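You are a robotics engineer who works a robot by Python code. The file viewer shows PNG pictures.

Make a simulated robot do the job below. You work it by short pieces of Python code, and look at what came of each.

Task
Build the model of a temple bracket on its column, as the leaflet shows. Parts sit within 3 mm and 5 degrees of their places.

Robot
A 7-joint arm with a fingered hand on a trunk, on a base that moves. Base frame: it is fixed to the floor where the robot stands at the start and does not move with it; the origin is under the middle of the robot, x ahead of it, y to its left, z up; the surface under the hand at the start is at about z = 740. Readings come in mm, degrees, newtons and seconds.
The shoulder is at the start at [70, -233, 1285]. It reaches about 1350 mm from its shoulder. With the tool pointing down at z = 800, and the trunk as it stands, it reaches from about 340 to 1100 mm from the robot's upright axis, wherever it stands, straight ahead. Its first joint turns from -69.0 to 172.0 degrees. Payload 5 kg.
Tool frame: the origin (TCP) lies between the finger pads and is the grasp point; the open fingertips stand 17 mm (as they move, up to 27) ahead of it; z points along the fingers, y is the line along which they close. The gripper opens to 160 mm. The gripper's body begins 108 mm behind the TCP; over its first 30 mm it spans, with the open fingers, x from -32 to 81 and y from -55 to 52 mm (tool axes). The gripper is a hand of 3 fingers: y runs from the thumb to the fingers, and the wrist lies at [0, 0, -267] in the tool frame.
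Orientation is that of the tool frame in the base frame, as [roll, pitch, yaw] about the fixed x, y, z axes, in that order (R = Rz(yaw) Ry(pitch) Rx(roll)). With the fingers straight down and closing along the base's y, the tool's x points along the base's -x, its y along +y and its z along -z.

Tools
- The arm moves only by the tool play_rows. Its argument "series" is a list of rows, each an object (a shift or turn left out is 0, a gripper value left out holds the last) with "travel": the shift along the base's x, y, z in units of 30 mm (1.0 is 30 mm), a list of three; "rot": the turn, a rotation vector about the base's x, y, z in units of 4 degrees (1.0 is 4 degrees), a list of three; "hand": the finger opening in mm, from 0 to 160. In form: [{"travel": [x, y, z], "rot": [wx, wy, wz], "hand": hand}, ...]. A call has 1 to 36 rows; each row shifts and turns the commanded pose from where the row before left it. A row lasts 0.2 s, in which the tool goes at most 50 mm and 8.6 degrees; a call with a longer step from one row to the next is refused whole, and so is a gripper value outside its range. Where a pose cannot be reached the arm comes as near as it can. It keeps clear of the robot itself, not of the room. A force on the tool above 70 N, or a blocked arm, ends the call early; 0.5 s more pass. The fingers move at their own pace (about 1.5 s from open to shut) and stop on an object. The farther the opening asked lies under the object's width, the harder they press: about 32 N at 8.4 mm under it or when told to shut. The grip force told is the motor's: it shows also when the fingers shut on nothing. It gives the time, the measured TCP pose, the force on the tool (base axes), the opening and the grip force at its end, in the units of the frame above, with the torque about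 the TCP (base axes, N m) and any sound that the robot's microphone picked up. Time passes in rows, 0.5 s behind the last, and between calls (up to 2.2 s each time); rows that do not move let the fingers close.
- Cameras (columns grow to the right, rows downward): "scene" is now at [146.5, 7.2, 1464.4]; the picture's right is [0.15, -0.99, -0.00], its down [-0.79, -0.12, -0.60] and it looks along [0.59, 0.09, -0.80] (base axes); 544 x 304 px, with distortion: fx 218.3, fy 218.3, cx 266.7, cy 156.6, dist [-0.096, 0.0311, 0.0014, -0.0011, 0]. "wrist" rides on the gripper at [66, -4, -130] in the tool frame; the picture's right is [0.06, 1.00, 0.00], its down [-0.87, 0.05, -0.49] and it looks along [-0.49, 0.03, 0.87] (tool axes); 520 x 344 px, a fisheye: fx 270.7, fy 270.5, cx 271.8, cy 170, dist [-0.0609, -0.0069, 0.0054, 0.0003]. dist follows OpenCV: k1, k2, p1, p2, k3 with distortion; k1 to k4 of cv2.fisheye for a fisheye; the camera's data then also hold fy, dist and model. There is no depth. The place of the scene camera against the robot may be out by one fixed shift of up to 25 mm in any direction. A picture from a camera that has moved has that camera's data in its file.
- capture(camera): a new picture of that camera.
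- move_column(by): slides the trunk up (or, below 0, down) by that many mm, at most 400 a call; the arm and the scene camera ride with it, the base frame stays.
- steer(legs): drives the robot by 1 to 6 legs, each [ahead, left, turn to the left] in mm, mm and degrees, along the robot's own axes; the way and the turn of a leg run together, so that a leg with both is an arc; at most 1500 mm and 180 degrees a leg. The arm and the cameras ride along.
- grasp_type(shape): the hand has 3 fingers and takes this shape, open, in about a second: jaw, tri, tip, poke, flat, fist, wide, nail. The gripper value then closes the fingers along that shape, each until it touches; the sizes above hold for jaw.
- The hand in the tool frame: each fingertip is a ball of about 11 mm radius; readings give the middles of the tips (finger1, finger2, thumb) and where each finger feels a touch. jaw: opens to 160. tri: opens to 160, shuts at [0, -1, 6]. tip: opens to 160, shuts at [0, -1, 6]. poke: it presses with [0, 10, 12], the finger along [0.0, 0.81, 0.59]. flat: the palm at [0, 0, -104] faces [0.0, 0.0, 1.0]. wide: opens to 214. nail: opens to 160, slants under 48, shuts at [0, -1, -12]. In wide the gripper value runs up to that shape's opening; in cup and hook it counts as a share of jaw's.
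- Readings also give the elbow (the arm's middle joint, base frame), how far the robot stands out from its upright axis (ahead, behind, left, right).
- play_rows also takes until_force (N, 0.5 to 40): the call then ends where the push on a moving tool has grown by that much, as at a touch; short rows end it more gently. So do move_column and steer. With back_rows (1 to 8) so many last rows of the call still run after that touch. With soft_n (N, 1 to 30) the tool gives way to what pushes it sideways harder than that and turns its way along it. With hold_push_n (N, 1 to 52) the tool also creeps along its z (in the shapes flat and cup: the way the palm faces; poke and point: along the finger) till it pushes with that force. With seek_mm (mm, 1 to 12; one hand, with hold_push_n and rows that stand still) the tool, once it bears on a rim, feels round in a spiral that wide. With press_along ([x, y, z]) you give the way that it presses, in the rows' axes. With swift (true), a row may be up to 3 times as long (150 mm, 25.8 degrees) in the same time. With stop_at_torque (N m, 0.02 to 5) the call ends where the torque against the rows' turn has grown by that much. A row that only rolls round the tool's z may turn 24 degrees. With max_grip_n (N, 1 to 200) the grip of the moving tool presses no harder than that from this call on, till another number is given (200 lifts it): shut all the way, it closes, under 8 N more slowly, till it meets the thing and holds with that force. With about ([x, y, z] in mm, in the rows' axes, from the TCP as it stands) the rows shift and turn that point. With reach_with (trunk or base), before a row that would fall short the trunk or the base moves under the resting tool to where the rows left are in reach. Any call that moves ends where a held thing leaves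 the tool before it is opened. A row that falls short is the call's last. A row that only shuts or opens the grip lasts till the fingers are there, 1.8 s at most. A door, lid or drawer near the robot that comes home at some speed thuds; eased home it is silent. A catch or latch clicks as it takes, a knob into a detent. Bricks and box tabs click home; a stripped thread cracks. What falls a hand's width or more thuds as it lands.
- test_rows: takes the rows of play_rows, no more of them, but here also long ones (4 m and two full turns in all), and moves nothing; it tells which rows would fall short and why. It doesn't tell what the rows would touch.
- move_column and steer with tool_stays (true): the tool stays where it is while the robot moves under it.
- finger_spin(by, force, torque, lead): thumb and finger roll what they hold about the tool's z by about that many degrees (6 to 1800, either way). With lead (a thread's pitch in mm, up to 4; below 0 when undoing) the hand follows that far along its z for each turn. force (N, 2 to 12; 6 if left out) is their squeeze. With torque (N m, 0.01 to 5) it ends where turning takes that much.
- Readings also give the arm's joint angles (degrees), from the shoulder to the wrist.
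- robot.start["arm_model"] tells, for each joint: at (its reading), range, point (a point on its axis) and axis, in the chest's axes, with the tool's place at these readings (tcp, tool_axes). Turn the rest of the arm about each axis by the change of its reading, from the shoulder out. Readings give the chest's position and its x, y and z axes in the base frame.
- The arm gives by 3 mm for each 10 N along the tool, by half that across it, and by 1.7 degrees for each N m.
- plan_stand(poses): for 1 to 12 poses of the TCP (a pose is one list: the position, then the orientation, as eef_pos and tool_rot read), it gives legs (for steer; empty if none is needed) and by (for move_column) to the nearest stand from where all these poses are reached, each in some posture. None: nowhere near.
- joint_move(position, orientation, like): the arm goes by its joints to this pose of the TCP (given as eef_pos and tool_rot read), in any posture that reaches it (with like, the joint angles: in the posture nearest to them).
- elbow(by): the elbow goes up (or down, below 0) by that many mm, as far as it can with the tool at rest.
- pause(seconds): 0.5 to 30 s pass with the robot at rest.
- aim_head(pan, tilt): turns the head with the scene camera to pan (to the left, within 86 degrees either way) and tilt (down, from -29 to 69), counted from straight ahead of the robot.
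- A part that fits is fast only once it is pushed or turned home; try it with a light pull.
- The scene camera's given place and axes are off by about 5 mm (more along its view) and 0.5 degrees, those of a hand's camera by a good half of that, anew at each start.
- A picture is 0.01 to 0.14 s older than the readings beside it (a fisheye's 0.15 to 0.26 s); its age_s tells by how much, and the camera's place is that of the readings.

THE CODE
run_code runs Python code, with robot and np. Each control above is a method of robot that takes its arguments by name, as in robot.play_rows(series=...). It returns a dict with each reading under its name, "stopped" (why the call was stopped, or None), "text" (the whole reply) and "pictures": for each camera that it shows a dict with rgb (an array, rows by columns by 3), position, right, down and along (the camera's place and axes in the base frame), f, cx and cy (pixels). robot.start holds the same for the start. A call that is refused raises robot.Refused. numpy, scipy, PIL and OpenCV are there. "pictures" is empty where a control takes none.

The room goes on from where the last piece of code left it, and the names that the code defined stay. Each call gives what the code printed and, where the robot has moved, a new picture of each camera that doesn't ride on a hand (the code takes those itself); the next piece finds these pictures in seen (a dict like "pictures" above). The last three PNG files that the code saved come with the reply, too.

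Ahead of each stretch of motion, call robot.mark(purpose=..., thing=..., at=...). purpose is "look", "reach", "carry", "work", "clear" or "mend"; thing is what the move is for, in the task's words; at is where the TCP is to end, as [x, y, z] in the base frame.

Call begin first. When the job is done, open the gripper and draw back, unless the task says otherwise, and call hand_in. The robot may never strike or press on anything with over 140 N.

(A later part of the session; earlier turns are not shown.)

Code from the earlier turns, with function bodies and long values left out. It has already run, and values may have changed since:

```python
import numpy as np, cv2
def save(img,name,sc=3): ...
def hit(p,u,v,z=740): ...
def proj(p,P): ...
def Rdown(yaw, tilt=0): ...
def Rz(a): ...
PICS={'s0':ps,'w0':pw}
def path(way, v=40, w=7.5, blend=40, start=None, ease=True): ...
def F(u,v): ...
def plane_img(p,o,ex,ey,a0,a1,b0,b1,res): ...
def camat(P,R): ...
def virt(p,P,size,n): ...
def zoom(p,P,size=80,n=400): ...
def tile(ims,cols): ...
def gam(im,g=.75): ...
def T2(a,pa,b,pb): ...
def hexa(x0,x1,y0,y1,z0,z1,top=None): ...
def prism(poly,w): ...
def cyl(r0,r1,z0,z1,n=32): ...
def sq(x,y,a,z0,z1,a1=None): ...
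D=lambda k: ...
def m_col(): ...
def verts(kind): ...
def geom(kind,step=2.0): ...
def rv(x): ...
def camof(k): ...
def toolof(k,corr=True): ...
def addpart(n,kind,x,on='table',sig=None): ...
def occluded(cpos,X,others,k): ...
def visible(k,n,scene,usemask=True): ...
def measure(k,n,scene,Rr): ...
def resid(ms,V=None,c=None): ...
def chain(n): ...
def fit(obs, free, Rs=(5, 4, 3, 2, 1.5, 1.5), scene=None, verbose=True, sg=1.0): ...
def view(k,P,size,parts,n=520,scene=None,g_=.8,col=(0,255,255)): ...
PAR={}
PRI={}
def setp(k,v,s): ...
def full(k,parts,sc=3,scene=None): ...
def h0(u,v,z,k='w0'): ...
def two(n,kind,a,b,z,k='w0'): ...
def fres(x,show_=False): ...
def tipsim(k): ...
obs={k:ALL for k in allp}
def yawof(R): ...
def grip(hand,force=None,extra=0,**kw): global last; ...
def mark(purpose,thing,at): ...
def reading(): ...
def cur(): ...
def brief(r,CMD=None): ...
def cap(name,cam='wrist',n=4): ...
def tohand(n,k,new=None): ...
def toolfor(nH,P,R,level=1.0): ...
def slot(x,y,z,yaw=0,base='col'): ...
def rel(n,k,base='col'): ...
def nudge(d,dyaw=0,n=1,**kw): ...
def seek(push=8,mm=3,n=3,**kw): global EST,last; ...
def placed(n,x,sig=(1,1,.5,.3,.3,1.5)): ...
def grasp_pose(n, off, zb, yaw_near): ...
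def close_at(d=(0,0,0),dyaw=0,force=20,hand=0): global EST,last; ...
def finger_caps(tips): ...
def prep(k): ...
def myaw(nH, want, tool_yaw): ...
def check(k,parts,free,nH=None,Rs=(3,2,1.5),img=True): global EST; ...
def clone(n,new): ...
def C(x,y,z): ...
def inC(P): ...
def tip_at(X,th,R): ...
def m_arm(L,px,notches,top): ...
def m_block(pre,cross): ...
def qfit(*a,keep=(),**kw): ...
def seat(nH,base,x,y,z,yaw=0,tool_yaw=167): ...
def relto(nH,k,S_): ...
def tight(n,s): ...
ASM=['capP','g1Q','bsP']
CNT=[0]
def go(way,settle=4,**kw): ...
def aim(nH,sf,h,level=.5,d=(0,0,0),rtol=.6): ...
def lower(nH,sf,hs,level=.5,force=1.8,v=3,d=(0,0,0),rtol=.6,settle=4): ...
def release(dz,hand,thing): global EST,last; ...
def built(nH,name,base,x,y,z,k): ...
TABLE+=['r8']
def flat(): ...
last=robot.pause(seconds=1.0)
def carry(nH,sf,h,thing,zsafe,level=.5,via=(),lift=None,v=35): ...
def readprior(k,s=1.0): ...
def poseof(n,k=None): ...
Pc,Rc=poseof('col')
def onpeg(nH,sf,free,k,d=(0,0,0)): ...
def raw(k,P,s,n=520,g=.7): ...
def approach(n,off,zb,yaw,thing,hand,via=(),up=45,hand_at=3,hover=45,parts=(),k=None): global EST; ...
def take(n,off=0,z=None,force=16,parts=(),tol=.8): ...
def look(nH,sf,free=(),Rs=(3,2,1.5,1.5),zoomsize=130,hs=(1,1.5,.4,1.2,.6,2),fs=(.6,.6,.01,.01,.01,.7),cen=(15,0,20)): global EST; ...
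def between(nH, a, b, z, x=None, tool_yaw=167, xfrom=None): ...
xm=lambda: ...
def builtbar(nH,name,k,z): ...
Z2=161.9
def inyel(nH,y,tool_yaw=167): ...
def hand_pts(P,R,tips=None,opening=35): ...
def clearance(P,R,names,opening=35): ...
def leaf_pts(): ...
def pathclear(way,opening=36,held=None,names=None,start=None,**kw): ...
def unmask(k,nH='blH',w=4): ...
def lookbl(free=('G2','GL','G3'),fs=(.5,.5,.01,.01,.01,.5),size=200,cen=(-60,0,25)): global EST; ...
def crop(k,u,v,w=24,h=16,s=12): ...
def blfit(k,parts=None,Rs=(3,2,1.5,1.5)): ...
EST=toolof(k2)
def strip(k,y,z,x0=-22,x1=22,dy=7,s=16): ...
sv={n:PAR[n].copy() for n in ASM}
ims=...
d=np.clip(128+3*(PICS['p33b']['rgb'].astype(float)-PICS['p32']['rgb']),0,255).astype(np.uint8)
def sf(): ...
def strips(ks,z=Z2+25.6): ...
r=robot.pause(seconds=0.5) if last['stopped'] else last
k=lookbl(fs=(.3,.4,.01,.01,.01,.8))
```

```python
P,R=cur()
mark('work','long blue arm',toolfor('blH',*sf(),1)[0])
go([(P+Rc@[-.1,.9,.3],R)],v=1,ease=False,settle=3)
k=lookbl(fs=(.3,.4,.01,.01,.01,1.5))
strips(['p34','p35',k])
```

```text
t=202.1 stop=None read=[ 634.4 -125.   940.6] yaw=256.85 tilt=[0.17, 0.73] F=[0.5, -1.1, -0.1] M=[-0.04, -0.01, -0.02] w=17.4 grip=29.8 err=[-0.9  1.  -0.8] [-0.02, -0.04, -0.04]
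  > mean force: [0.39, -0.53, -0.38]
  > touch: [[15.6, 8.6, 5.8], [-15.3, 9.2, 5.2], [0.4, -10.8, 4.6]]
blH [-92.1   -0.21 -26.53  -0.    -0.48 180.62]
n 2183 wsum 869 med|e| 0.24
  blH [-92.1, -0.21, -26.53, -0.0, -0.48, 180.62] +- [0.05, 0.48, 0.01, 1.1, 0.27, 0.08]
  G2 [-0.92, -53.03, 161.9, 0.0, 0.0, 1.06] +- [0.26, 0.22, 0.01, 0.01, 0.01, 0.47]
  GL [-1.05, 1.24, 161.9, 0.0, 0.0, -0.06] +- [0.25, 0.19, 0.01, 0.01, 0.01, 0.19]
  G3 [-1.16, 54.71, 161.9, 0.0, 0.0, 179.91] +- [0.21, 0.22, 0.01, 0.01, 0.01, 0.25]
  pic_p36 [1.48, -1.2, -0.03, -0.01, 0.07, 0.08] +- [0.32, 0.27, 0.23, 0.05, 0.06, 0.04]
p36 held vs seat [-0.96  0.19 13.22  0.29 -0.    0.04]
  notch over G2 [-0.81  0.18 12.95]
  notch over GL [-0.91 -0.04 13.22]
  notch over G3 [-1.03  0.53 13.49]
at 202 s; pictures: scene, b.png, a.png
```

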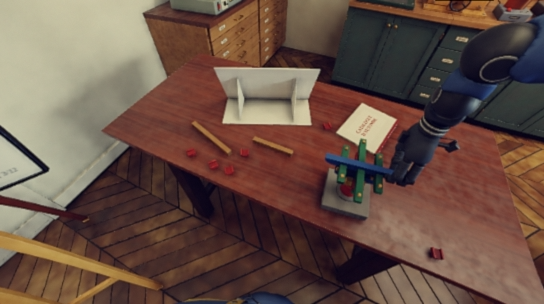

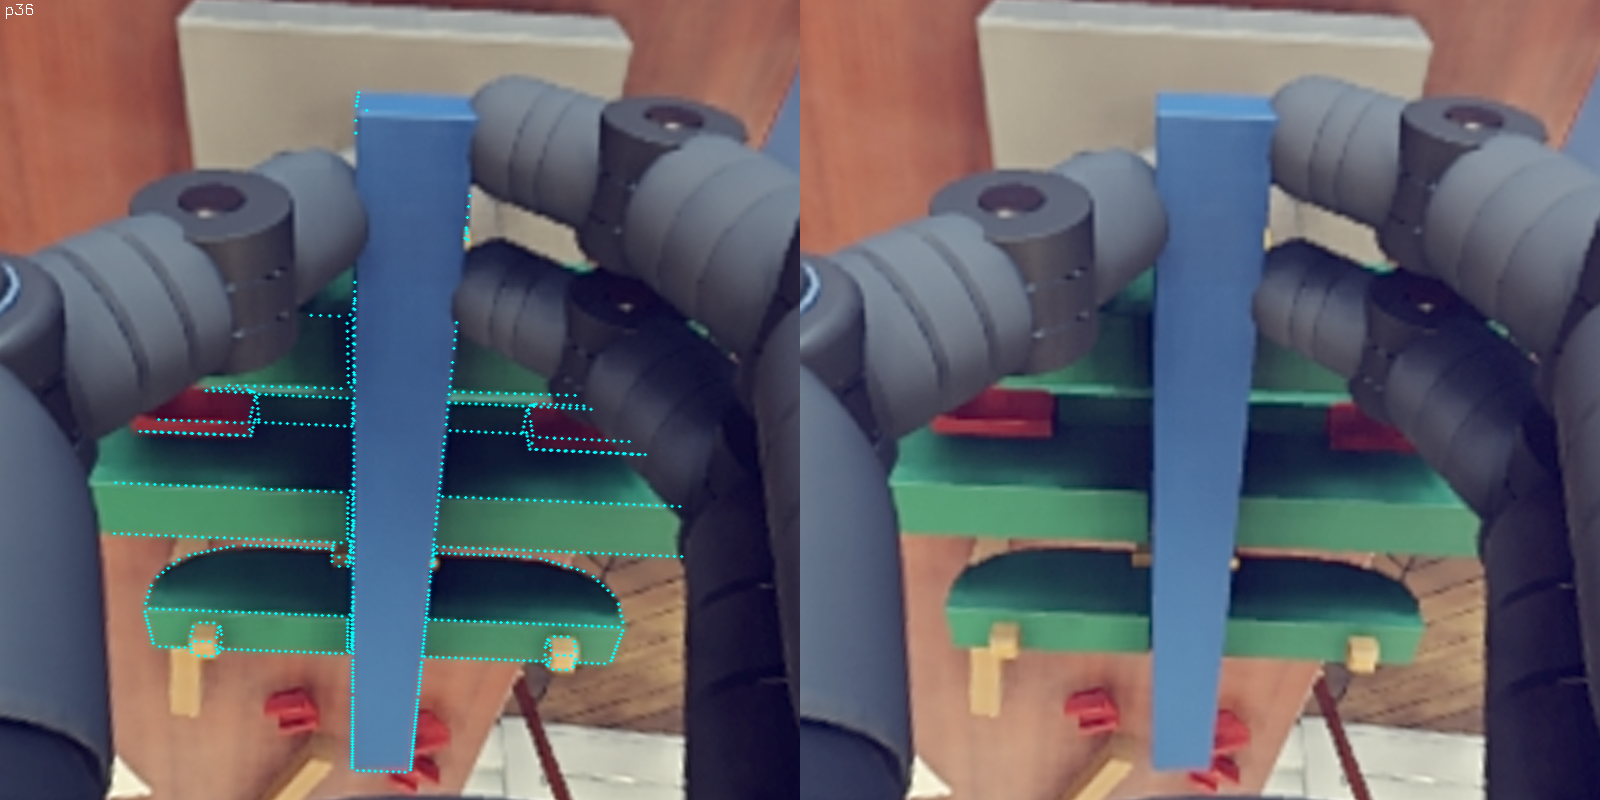

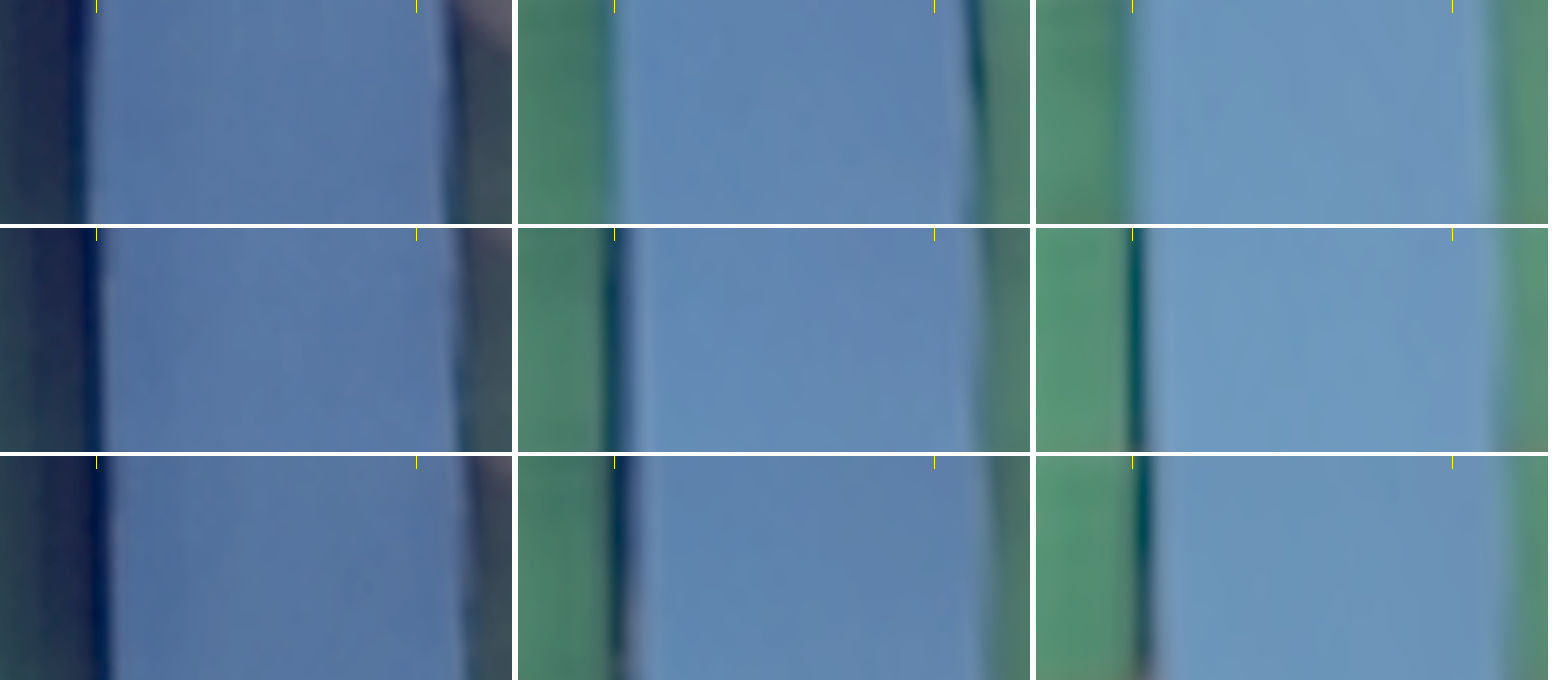

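```python
P,R=cur()
go([(P+Rc@[.95,-.55,-.3],R),(P+Rc@[.95,-.55,-5.5],R)],v=1.3,blend=.1,ease=False,settle=4,until_force=2.5)
r=robot.pause(seconds=0.5) if last['stopped'] else last; print(r['mean force'],r['moment'])
k=lookbl(fs=(.3,.4,.01,.01,.01,1.0))
strips(['p34','p36',k])
```

```text
t=203.4 stop=stopped in row 4: the force on the tool changed by as much as was asked; the commanded pose now lies on the row's line, as far along as the tool got read=[ 636.3 -125.9  940.3] yaw=256.91 tilt=[0.2, 0.72] F=[-0.1, -0.1, -0.1] M=[-0.07, -0.01, 0.0] w=17.4 grip=30.3 err=[0.8 1.  4.7] [-0.04, -0.09, 0.02]
  > touch: [[15.2, 8.9, 6.0], [-14.8, 8.9, 4.1], [0.0, -11.4, 4.1]]
  > stopped in row 4: the force on the tool changed by as much as was asked; the commanded pose now lies on the row's line, as far along as the tool got
[-0.1, -0.17, -0.34] [-0.02, -0.01, 0.02]
blH [-92.1   -0.52 -26.58   0.    -0.49 180.8 ]
n 2138 wsum 875 med|e| 0.23
  blH [-92.1, -0.51, -26.58, 0.01, -0.5, 180.8] +- [0.05, 0.48, 0.01, 1.09, 0.27, 0.08]
  G2 [-0.92, -52.81, 161.9, 0.0, 0.0, 0.43] +- [0.22, 0.21, 0.01, 0.01, 0.01, 0.39]
  GL [-0.96, 1.2, 161.9, 0.0, 0.0, -0.02] +- [0.24, 0.18, 0.01, 0.01, 0.01, 0.18]
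  G3 [-1.33, 54.93, 161.9, 0.0, 0.0, 179.64] +- [0.21, 0.22, 0.01, 0.01, 0.01, 0.25]
  pic_p37 [-0.2, -0.23, 0.61, 0.07, -0.02, 0.02] +- [0.31, 0.27, 0.22, 0.05, 0.06, 0.04]
p37 held vs seat [-0.48  0.12 12.59  0.27 -0.05  0.26]
  notch over G2 [-0.13 -0.12 12.34]
  notch over GL [-0.52 -0.08 12.59]
  notch over G3 [-0.58  0.24 12.85]
at 204 s; pictures: scene, b.png, a.png
```

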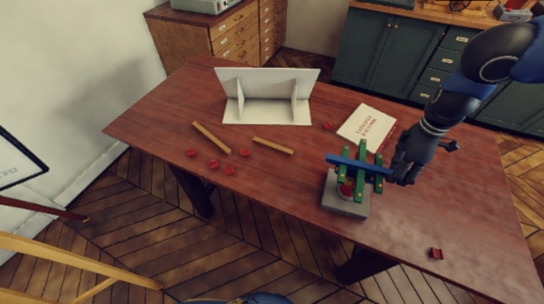

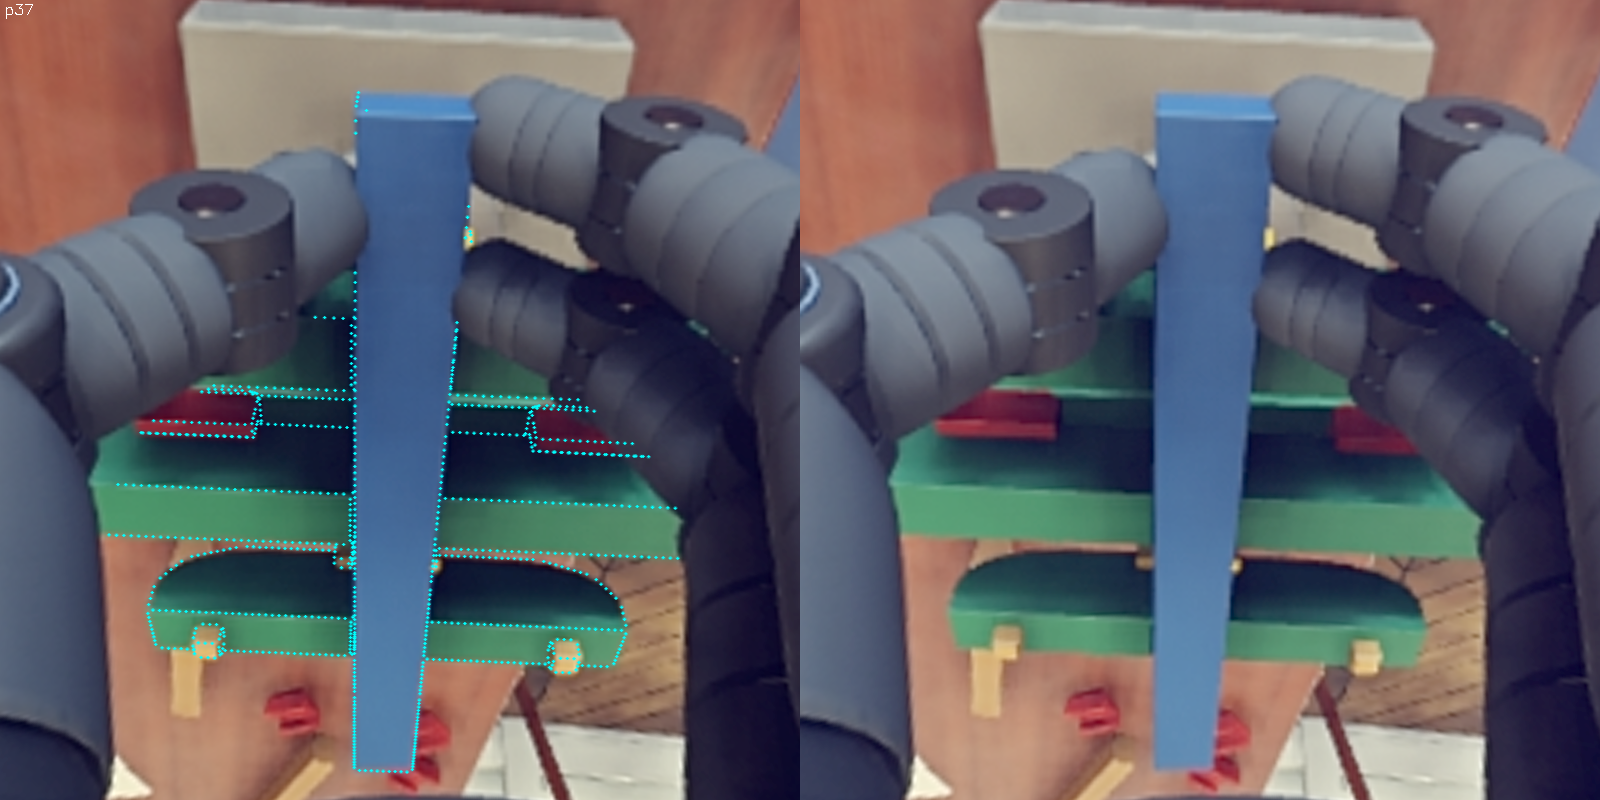

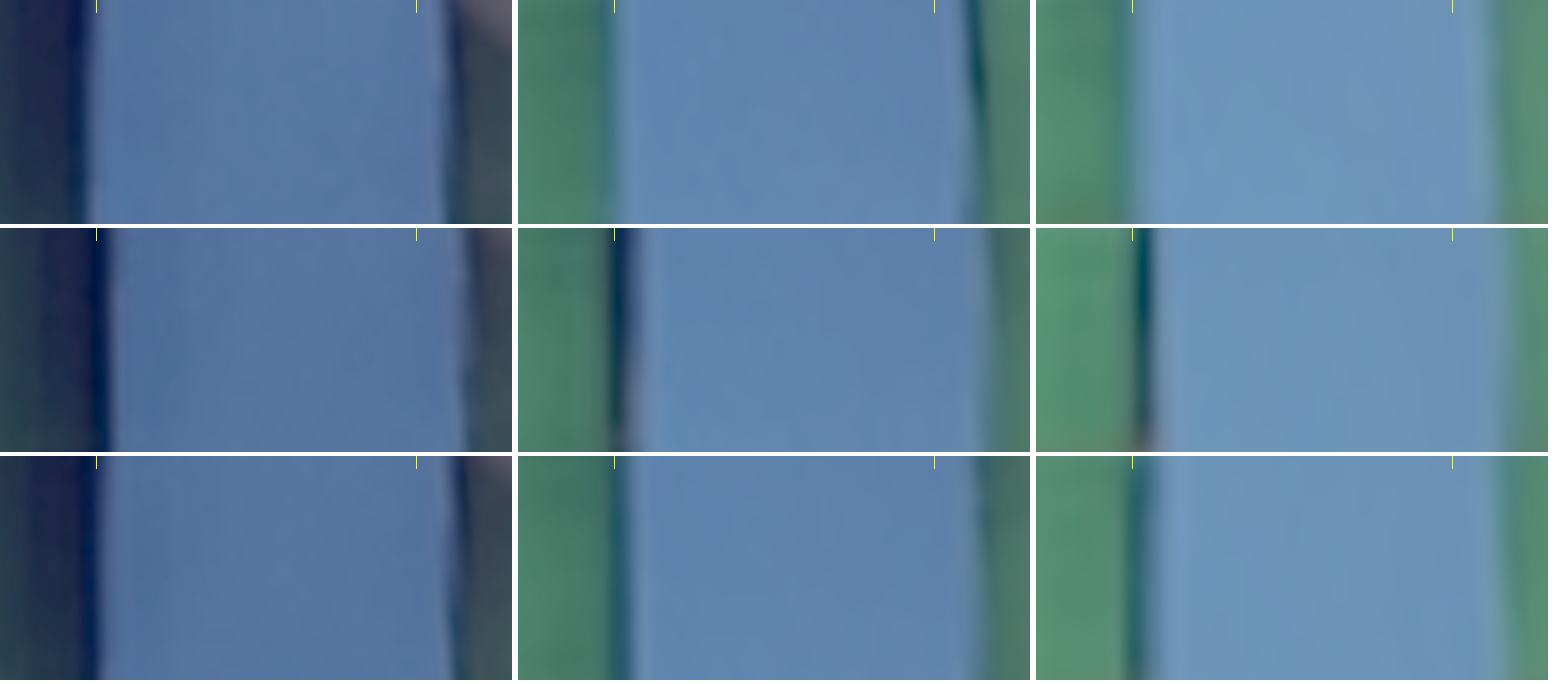

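```python
P,R=cur()
go([(P+Rc@[.2,-1.3,-.6],R),(P+Rc@[.2,-1.3,-6],R)],v=1.3,blend=.1,ease=False,settle=4,until_force=2.8)
r=robot.pause(seconds=0.5) if last['stopped'] else last; print(r['mean force'],r['moment'])
k=lookbl(fs=(.3,.4,.01,.01,.01,1.0))
strips(['p34','p37',k])
```

```text
t=206.0 stop=None read=[ 635.8 -126.9  933.4] yaw=256.90 tilt=[0.24, 0.74] F=[0.6, 1.6, -0.2] M=[-0.02, 0.04, -0.02] w=17.4 grip=30.0 err=[ 0.4  0.9 -1.1] [-0.01, -0.08, -0.02]
  > mean force: [0.36, 0.33, -0.44]
  > touch: [[15.6, 9.6, 6.4], [-14.9, 8.9, 5.5], [0.2, -11.0, 4.4]]
[0.36, 0.33, -0.44] [-0.02, 0.04, -0.02]
blH [-92.1   -0.37 -26.42   0.1   -0.5  180.74]
n 2084 wsum 905 med|e| 0.29
  blH [-92.1, -0.37, -26.42, 0.1, -0.5, 180.74] +- [0.05, 0.48, 0.01, 1.09, 0.24, 0.08]
  G2 [-1.15, -53.02, 161.9, 0.0, 0.0, 0.29] +- [0.23, 0.22, 0.01, 0.01, 0.01, 0.38]
  GL [-0.76, 0.91, 161.9, 0.0, 0.0, 0.18] +- [0.24, 0.18, 0.01, 0.01, 0.01, 0.19]
  G3 [-1.3, 55.14, 161.9, 0.0, 0.0, 180.28] +- [0.21, 0.23, 0.01, 0.01, 0.01, 0.26]
  pic_p38 [-0.12, -0.28, 0.79, -0.01, 0.03, 0.01] +- [0.31, 0.27, 0.22, 0.05, 0.06, 0.04]
p38 held vs seat [-0.05 -1.09  6.44  0.21 -0.15  0.19]
  notch over G2 [ 0.47 -1.12  6.22]
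  notch over GL [-0.29 -1.    6.44]
  notch over G3 [-0.12 -1.19  6.66]
at 206 s; pictures: scene, b.png, a.png
```

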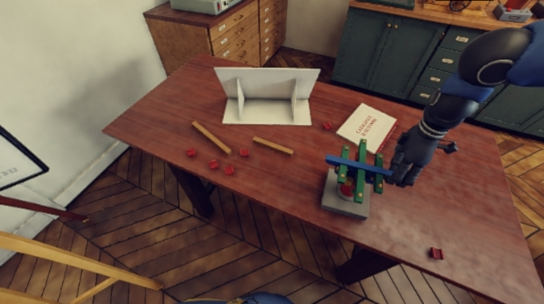

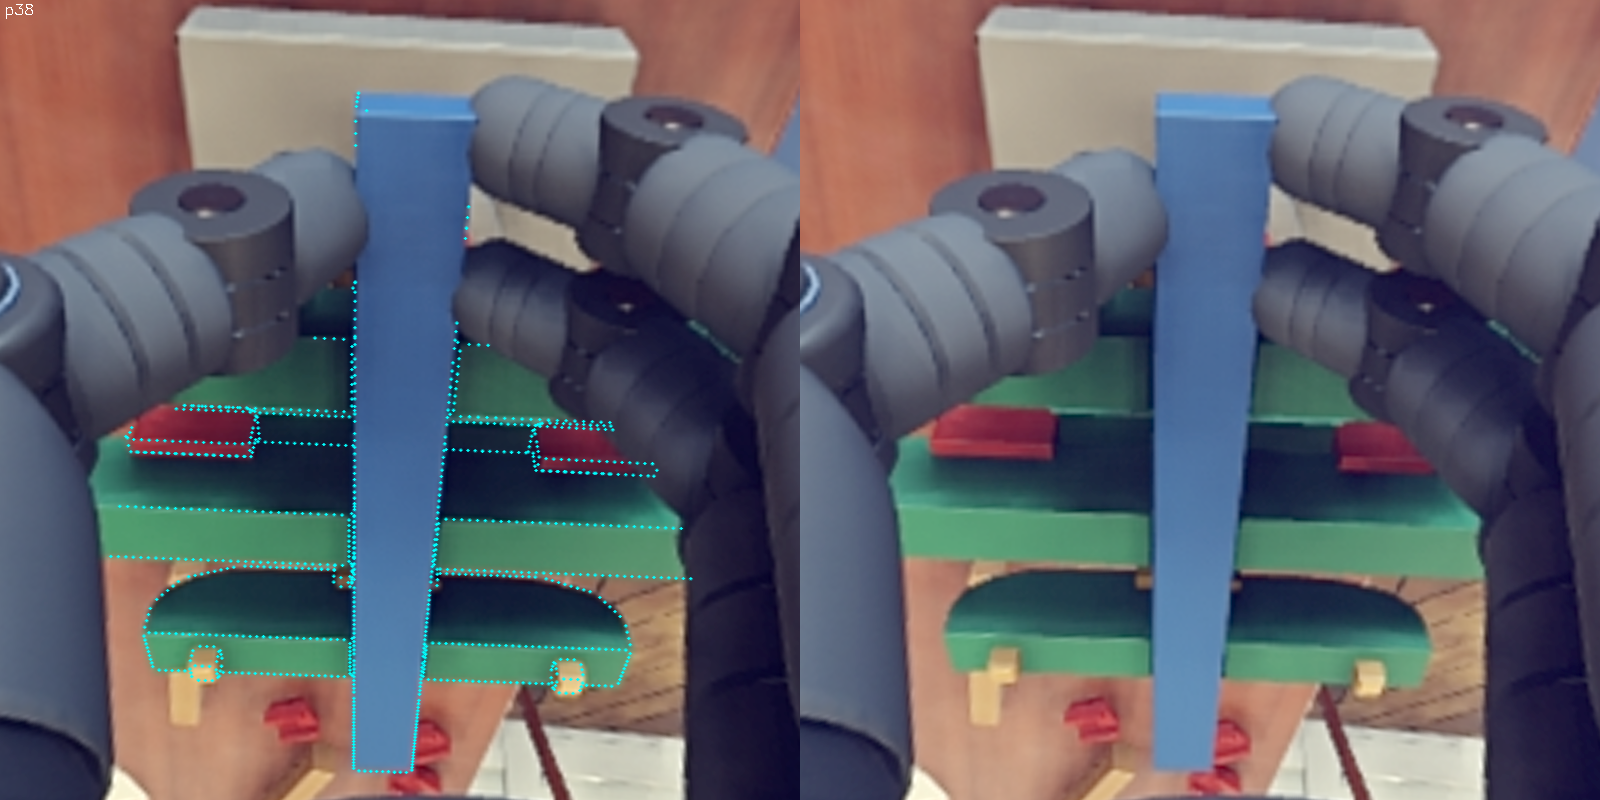

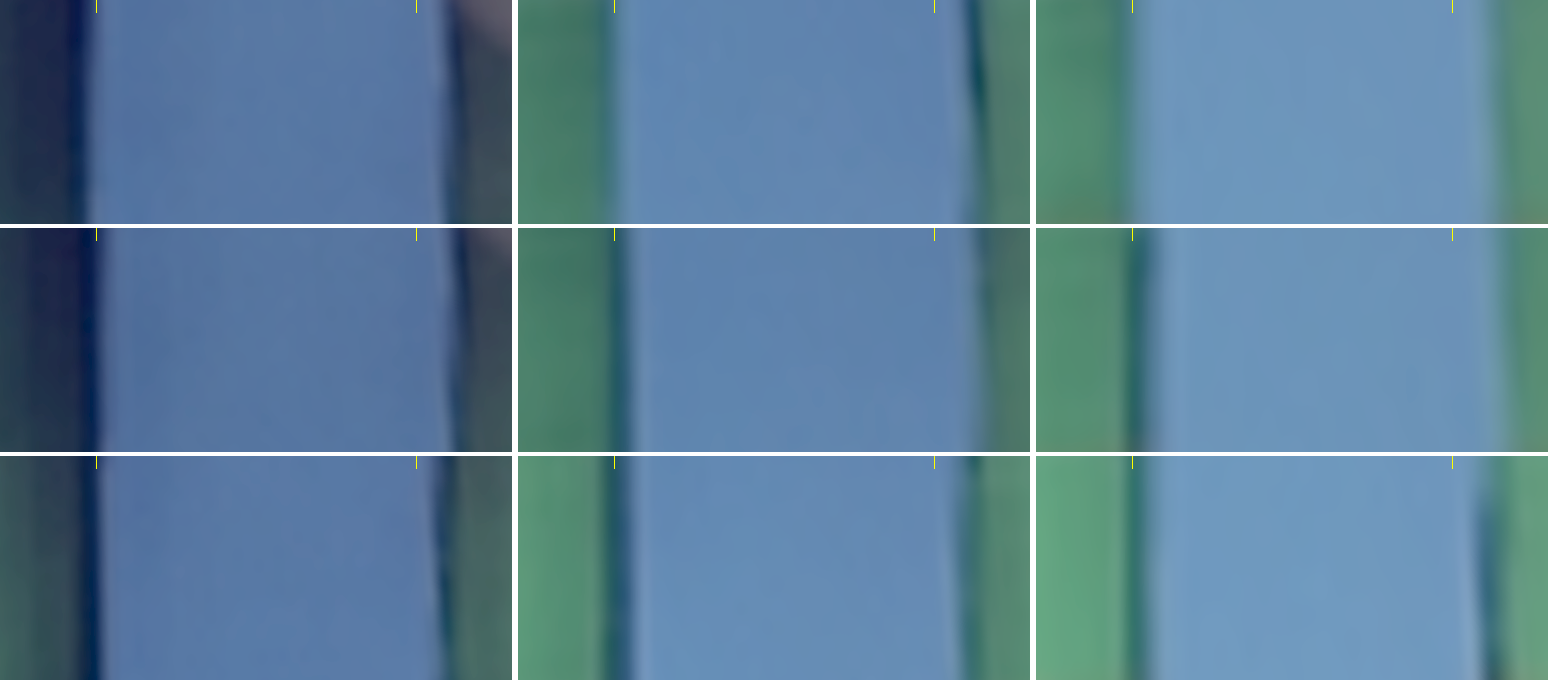

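```python
P,R=cur()
go([(P+Rc@[.1,.2,-5.8],R)],v=2,blend=.1,ease=False,settle=4,until_force=2.5)
r=robot.pause(seconds=0.5) if last['stopped'] else last; print(r['mean force'],r['moment'])
k=lookbl(fs=(.3,.4,.01,.01,.01,1.0))
print(clearance(*EST,ASM,opening=15))
```

```text
t=207.6 stop=None read=[ 637.1 -127.   928.2] yaw=256.92 tilt=[0.24, 0.78] F=[-0.4, 0.5, -0.3] M=[-0.02, -0.01, 0.02] w=17.4 grip=29.9 err=[ 1.4  0.5 -0.2] [0.07, -0.08, 0.01]
  > mean force: [-0.49, 0.45, 0.09]
  > touch: [[14.5, 8.9, 5.7], [-15.4, 9.3, 4.0], [0.6, -11.0, 3.7]]
[-0.49, 0.45, 0.09] [-0.02, -0.01, 0.02]
blH [-92.1   -0.56 -25.55   0.13  -0.49 180.85]
n 2045 wsum 906 med|e| 0.27
  blH [-92.1, -0.56, -25.55, 0.13, -0.49, 180.85] +- [0.05, 0.47, 0.01, 1.08, 0.25, 0.08]
  G2 [-1.3, -53.18, 161.9, 0.0, 0.0, 0.37] +- [0.2, 0.19, 0.01, 0.01, 0.01, 0.28]
  GL [-0.79, 0.76, 161.9, 0.0, 0.0, 0.41] +- [0.21, 0.19, 0.01, 0.01, 0.01, 0.2]
  G3 [-1.24, 55.07, 161.9, 0.0, 0.0, 180.34] +- [0.21, 0.23, 0.01, 0.01, 0.01, 0.25]
  pic_p39 [-1.37, -0.6, 1.1, -0.07, 0.05, -0.01] +- [0.28, 0.27, 0.21, 0.05, 0.06, 0.05]
p39 held vs seat [ 0.49 -1.4   1.88  0.23 -0.17  0.32]
  notch over G2 [ 1.29 -1.27  1.63]
  notch over GL [ 0.28 -1.16  1.88]
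  notch over G3 [ 0.24 -1.42  2.13]
{'G2': 3.7, 'Y2': 6.0, 'bsP': 25.0, 'R2': 56.4}
at 208 s; pictures: scene, b.png
```

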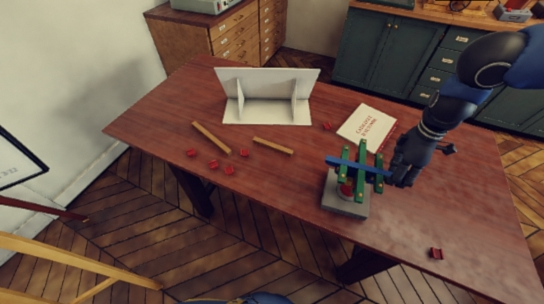

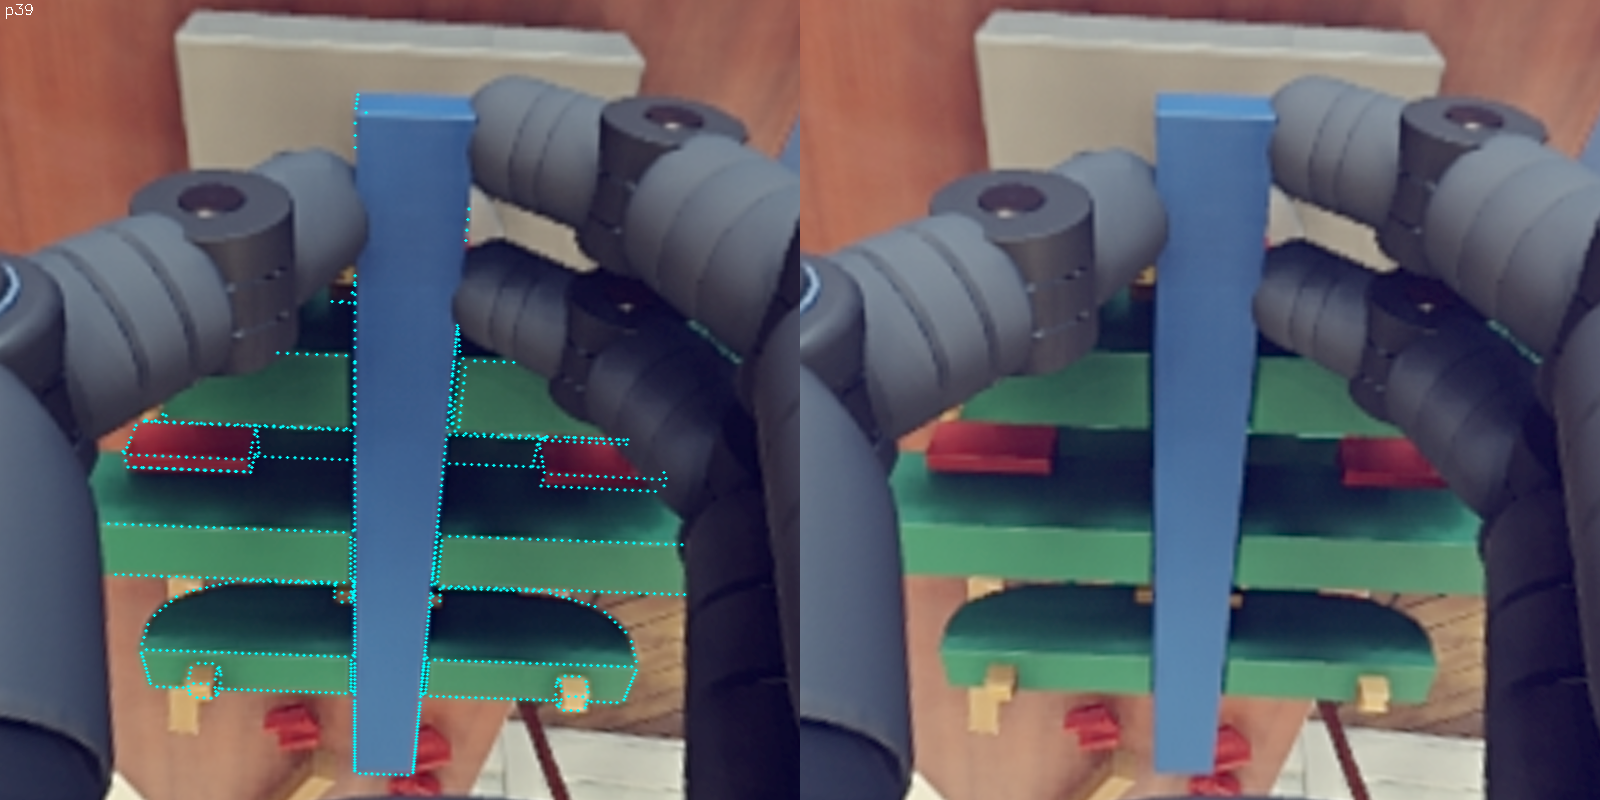

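```python
builtbar('blH','BL',k,Z2); PAR['BL'][1]+=1.1; PAR['BL'][3:5]=0
release(0,30,'long blue arm')
r=robot.pause(seconds=0.5)
CNT[0]+=1; k=f'p{CNT[0]}'; cap(k); parts=ASM+TABLE; obs[k]=parts
unmask(k,'BL')
PRI['pic_'+k]=(PRI['pic_'+k][0],np.array([1.5,1.5,1.2,.08,.08,.08]))
for n in ('G2','GL','G3'): tight(n,(.3,.4,.01,.01,.01,.6))
tight('BL',(.5,1.5,1.5,.5,1,.5))
fit({k:[p for p in parts if p!='BL']},['pic_'+k],Rs=(4,3,2),verbose=False,scene={k:parts})
qfit({k:parts},['BL','G2','GL','G3','pic_'+k],Rs=(3,2,1.5,1.5),keep=['BL','G2','GL','G3']); EST=toolof(k)
c=EST[0]+EST[1]@np.array((-60,0,15)); save(np.hstack([view(k,c,200,ASM,800),gam(zoom(camof(k),c,200,800)[0],.7)]),'b.png',1)
ps=cap('sc_bl5','scene',n=12); save(gam(zoom(camof('sc_bl5'),C(0,0,180),260,800)[0],.7),'a.png',1)
```

```text
t=208.6 stop=None read=[ 637.1 -127.2  928.1] yaw=256.90 tilt=[0.24, 0.8] F=[0.7, 0.0, 0.4] M=[0.0, -0.01, -0.02] w=30.0 grip=0.1
  > mean force: [-0.22, 0.27, 0.64]
  tips [[15.1, 25.4, 6.1], [-14.9, 23.8, 6.4], [-0.2, -27.5, 5.2]]
n 2079 wsum 992 med|e| 0.26
  BL [-0.45, 0.58, 162.52, -0.2, 0.17, 90.49] +- [0.33, 0.46, 0.57, 0.23, 0.74, 0.08]
  G2 [-1.25, -53.23, 161.9, 0.0, 0.0, 0.47] +- [0.26, 0.17, 0.01, 0.01, 0.01, 0.21]
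  GL [-0.71, 0.83, 161.9, 0.0, 0.0, 0.41] +- [0.21, 0.18, 0.01, 0.01, 0.01, 0.17]
  G3 [-1.14, 54.95, 161.9, 0.0, 0.0, 180.39] +- [0.19, 0.23, 0.01, 0.01, 0.01, 0.23]
at 209 s; pictures: scene, b.png, a.png
```

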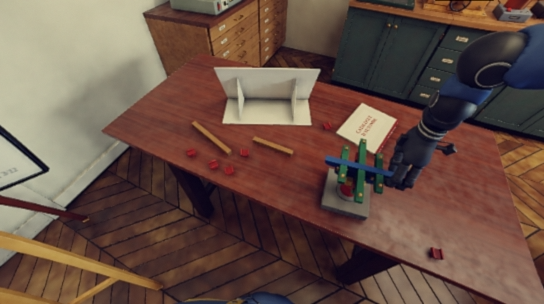

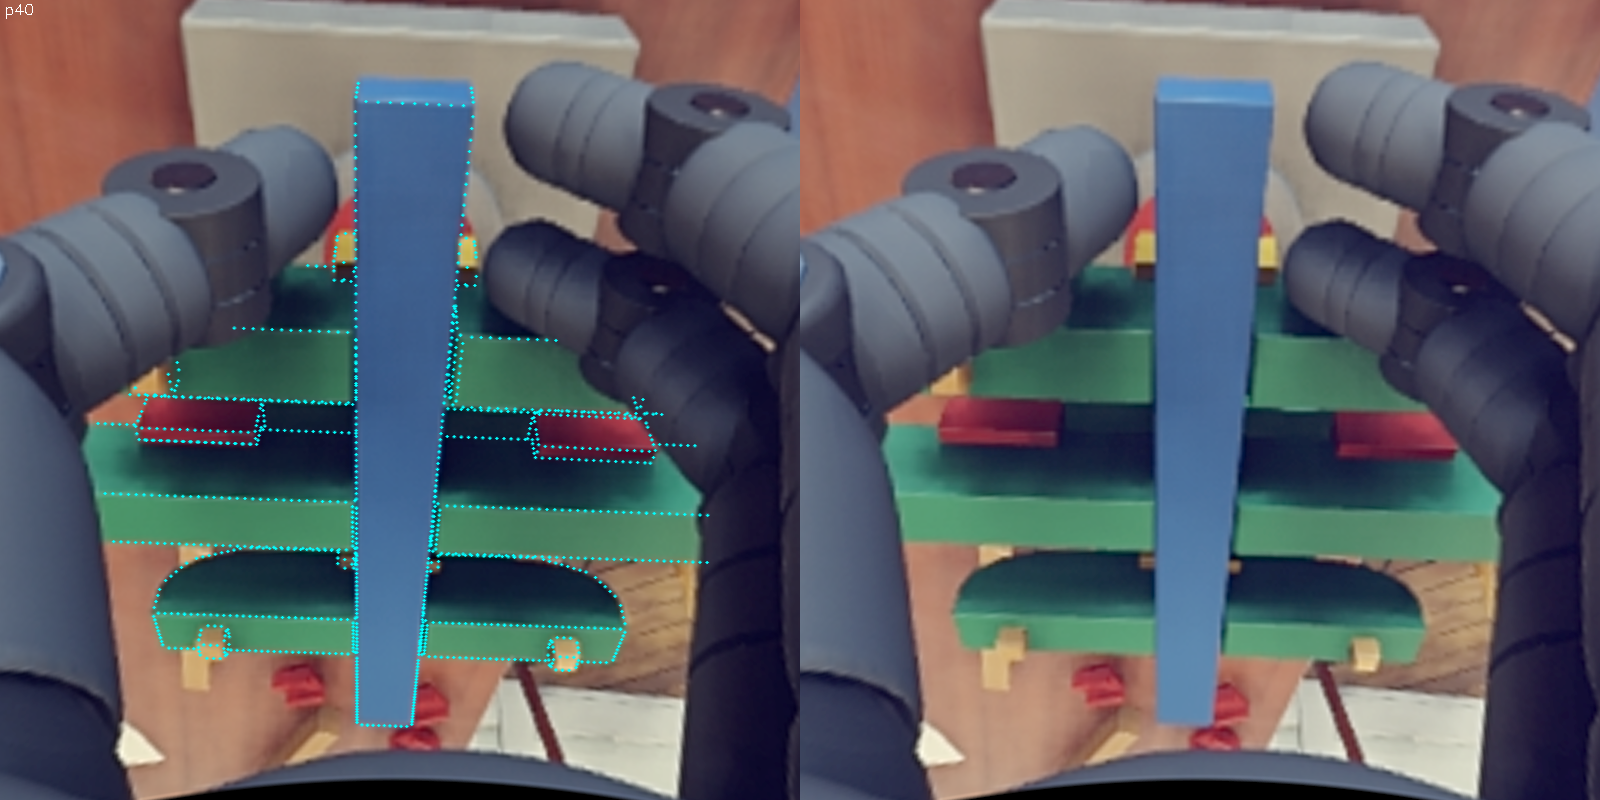

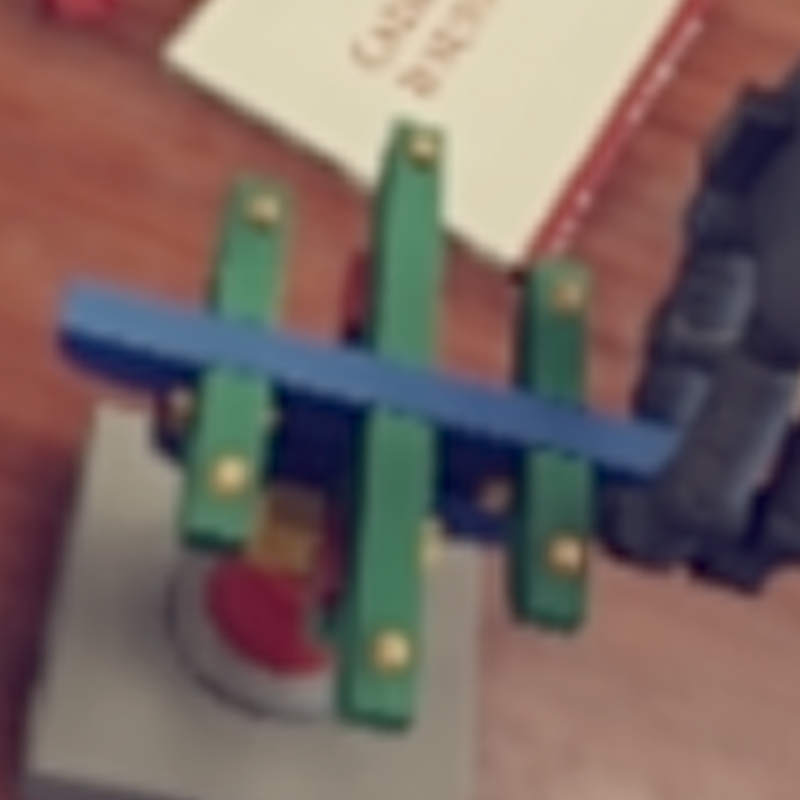

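```python
flat(); FREE=['g1Q','R1','R2','Y1','Y2','GL','G2','G3','BL']
def seenin(n,maxd=520,skip=()):
    out=[]
    for kk,p in PICS.items():
        if p['model']!='fisheye' or 'pic_'+kk not in PAR or kk in skip: continue
        P=poseof(n)[0]+[0,0,10]; c=camof(kk); d=P-c['position']
        if d@c['along']<=0 or np.linalg.norm(d)>maxd: continue
        u,v=proj(c,P)[0]
        if 25<u<495 and 15<v<315 and np.hypot(u-271.8,v-170)<262 and not prep(kk)['mask'][int(v),int(u)]: out.append((round(np.linalg.norm(d)),kk))
    return sorted(out)
ims=[]
for n in ['r8','r6','r2','r3','r4','r5']:
    s=seenin(n,700); ks=[b for a,b in s[:6]]; print(n,s[:6])
    tight(n,[4,4,.01,.01,.01,5]); qfit({kk:[n] for kk in ks},[n],Rs=(3,2,1.5),keep=[n])
    ims.append(np.vstack([view(kk,poseof(n)[0]+[0,0,10],70,[n],260) for kk in (ks*3)[:3]]))
save(np.hstack(ims),'a.png',1)
```

```text
r8 [(206, 'r7b'), (422, 'p9'), (425, 'p8'), (429, 'p7'), (431, 'p6')]
n 924 wsum 225 med|e| 0.24
  r8 [467.88, -314.29, 0.0, 0.0, 0.0, -9.17] +- [0.13, 0.23, 0.01, 0.01, 0.01, 0.58]
r6 [(251, 'r1a'), (252, 'r1b'), (421, 'g1g'), (422, 'g1h'), (423, 'g1i'), (433, 'w6')]
n 1259 wsum 338 med|e| 0.26
  r6 [1004.7, 8.79, 0.0, 0.0, 0.0, 13.94] +- [0.21, 0.1, 0.01, 0.01, 0.01, 0.44]
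r2 [(202, 'bsa'), (203, 'bsb'), (248, 'c0'), (249, 'c1'), (292, 'w7'), (337, 'y1c')]
n 948 wsum 387 med|e| 0.26
  r2 [812.0, 361.22, 0.0, 0.0, 0.0, 9.59] +- [0.15, 0.09, 0.01, 0.01, 0.01, 0.42]
r3 [(243, 'c0'), (243, 'c1'), (285, 'w7'), (317, 'y1g'), (317, 'y1h'), (324, 'y1d')]
n 1095 wsum 415 med|e| 0.26
  r3 [717.9, 408.65, 0.0, 0.0, 0.0, 20.88] +- [0.14, 0.12, 0.01, 0.01, 0.01, 0.51]
r4 [(303, 'c0'), (337, 'w7'), (462, 'w6'), (481, 'w4'), (610, 'p11'), (619, 'w5')]
n 1160 wsum 195 med|e| 0.18
  r4 [736.6, 476.55, 0.0, 0.0, 0.0, 123.89] +- [0.19, 0.27, 0.01, 0.01, 0.01, 0.87]
r5 [(438, 'w7'), (523, 'w4'), (560, 'w6'), (577, 'w1'), (699, 'w2')]
n 907 wsum 85 med|e| 0.25
  r5 [788.76, 586.23, 0.0, 0.0, 0.0, 124.78] +- [0.44, 0.61, 0.01, 0.01, 0.01, 1.87]
at 209 s; pictures: a.png
```

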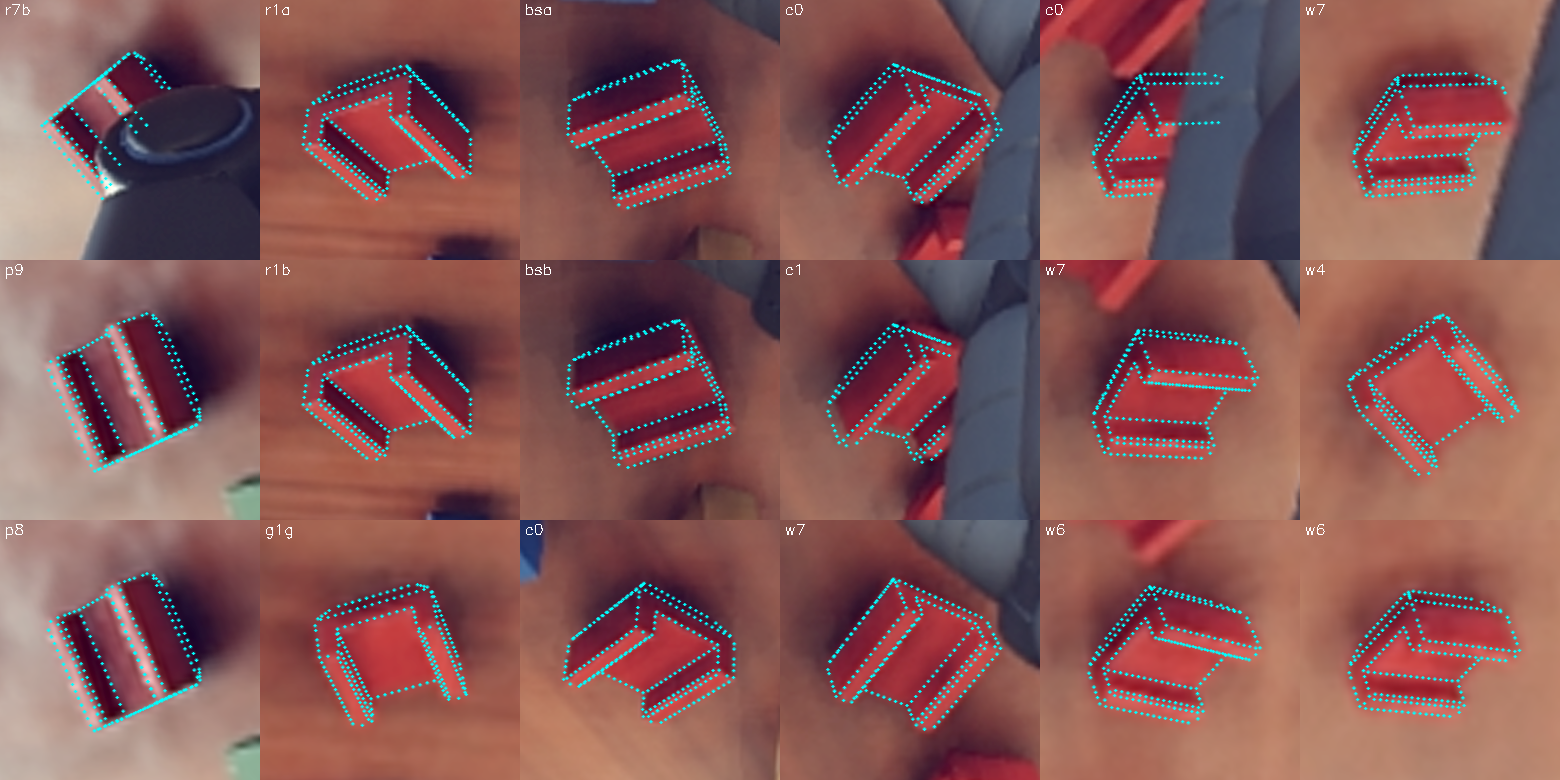

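```python
RT='red block (step 10)'
G=grasp_pose('r8',0,15.7,167); P,R=cur()
via=[((560,-230,965),Rdown(215)),((478,-305,870),Rdown(175))]
pathclear([(P+[0,0,48],R)]+via+[(G[0]+[0,0,45],G[1]),G],opening=44,blend=30)
approach('r8',0,15.7,167,RT,44,via=via,up=48,parts=['col','ws2'])
```

```text
G2 (3.9, [636.0, -128.0, 933.0])
   r8 (5.5, [468.0, -314.0, 766.0])
   BL (10.6, [636.0, -128.0, 933.0])
   Y2 (16.0, [636.0, -128.0, 933.0])
   bsP (34.4, [636.0, -128.0, 933.0])
   R2 (55.5, [636.0, -128.0, 933.0])
   GL (57.5, [636.0, -128.0, 933.0])
grasp [ 467.88 -314.29  761.96] 170.82759540841778
t=213.0 stop=None read=[ 465.7 -312.7  761.2] yaw=171.18 tilt=[0.02, 0.07] F=[0.7, -0.5, 0.7] M=[-0.01, 0.0, -0.03] w=44.1 grip=0.1 err=[-2.2  1.6 -0.7] [0.07, -0.02, 0.35]
  > mean force: [0.15, 0.2, -0.28]
n 254 wsum 103 med|e| 0.24
  r8 [468.7, -314.77, 0.0, 0.0, 0.0, -8.51] +- [0.74, 0.94, 0.01, 0.01, 0.01, 0.5]
  pic_r8a [1.13, -2.13, 0.45, 0.02, 0.0, 0.02] +- [0.8, 0.98, 0.54, 0.08, 0.08, 0.08]
in hand [  -2.19    0.65  -21.4     0.06   -0.   -179.69]
at 213 s; pictures: scene, a.png
```

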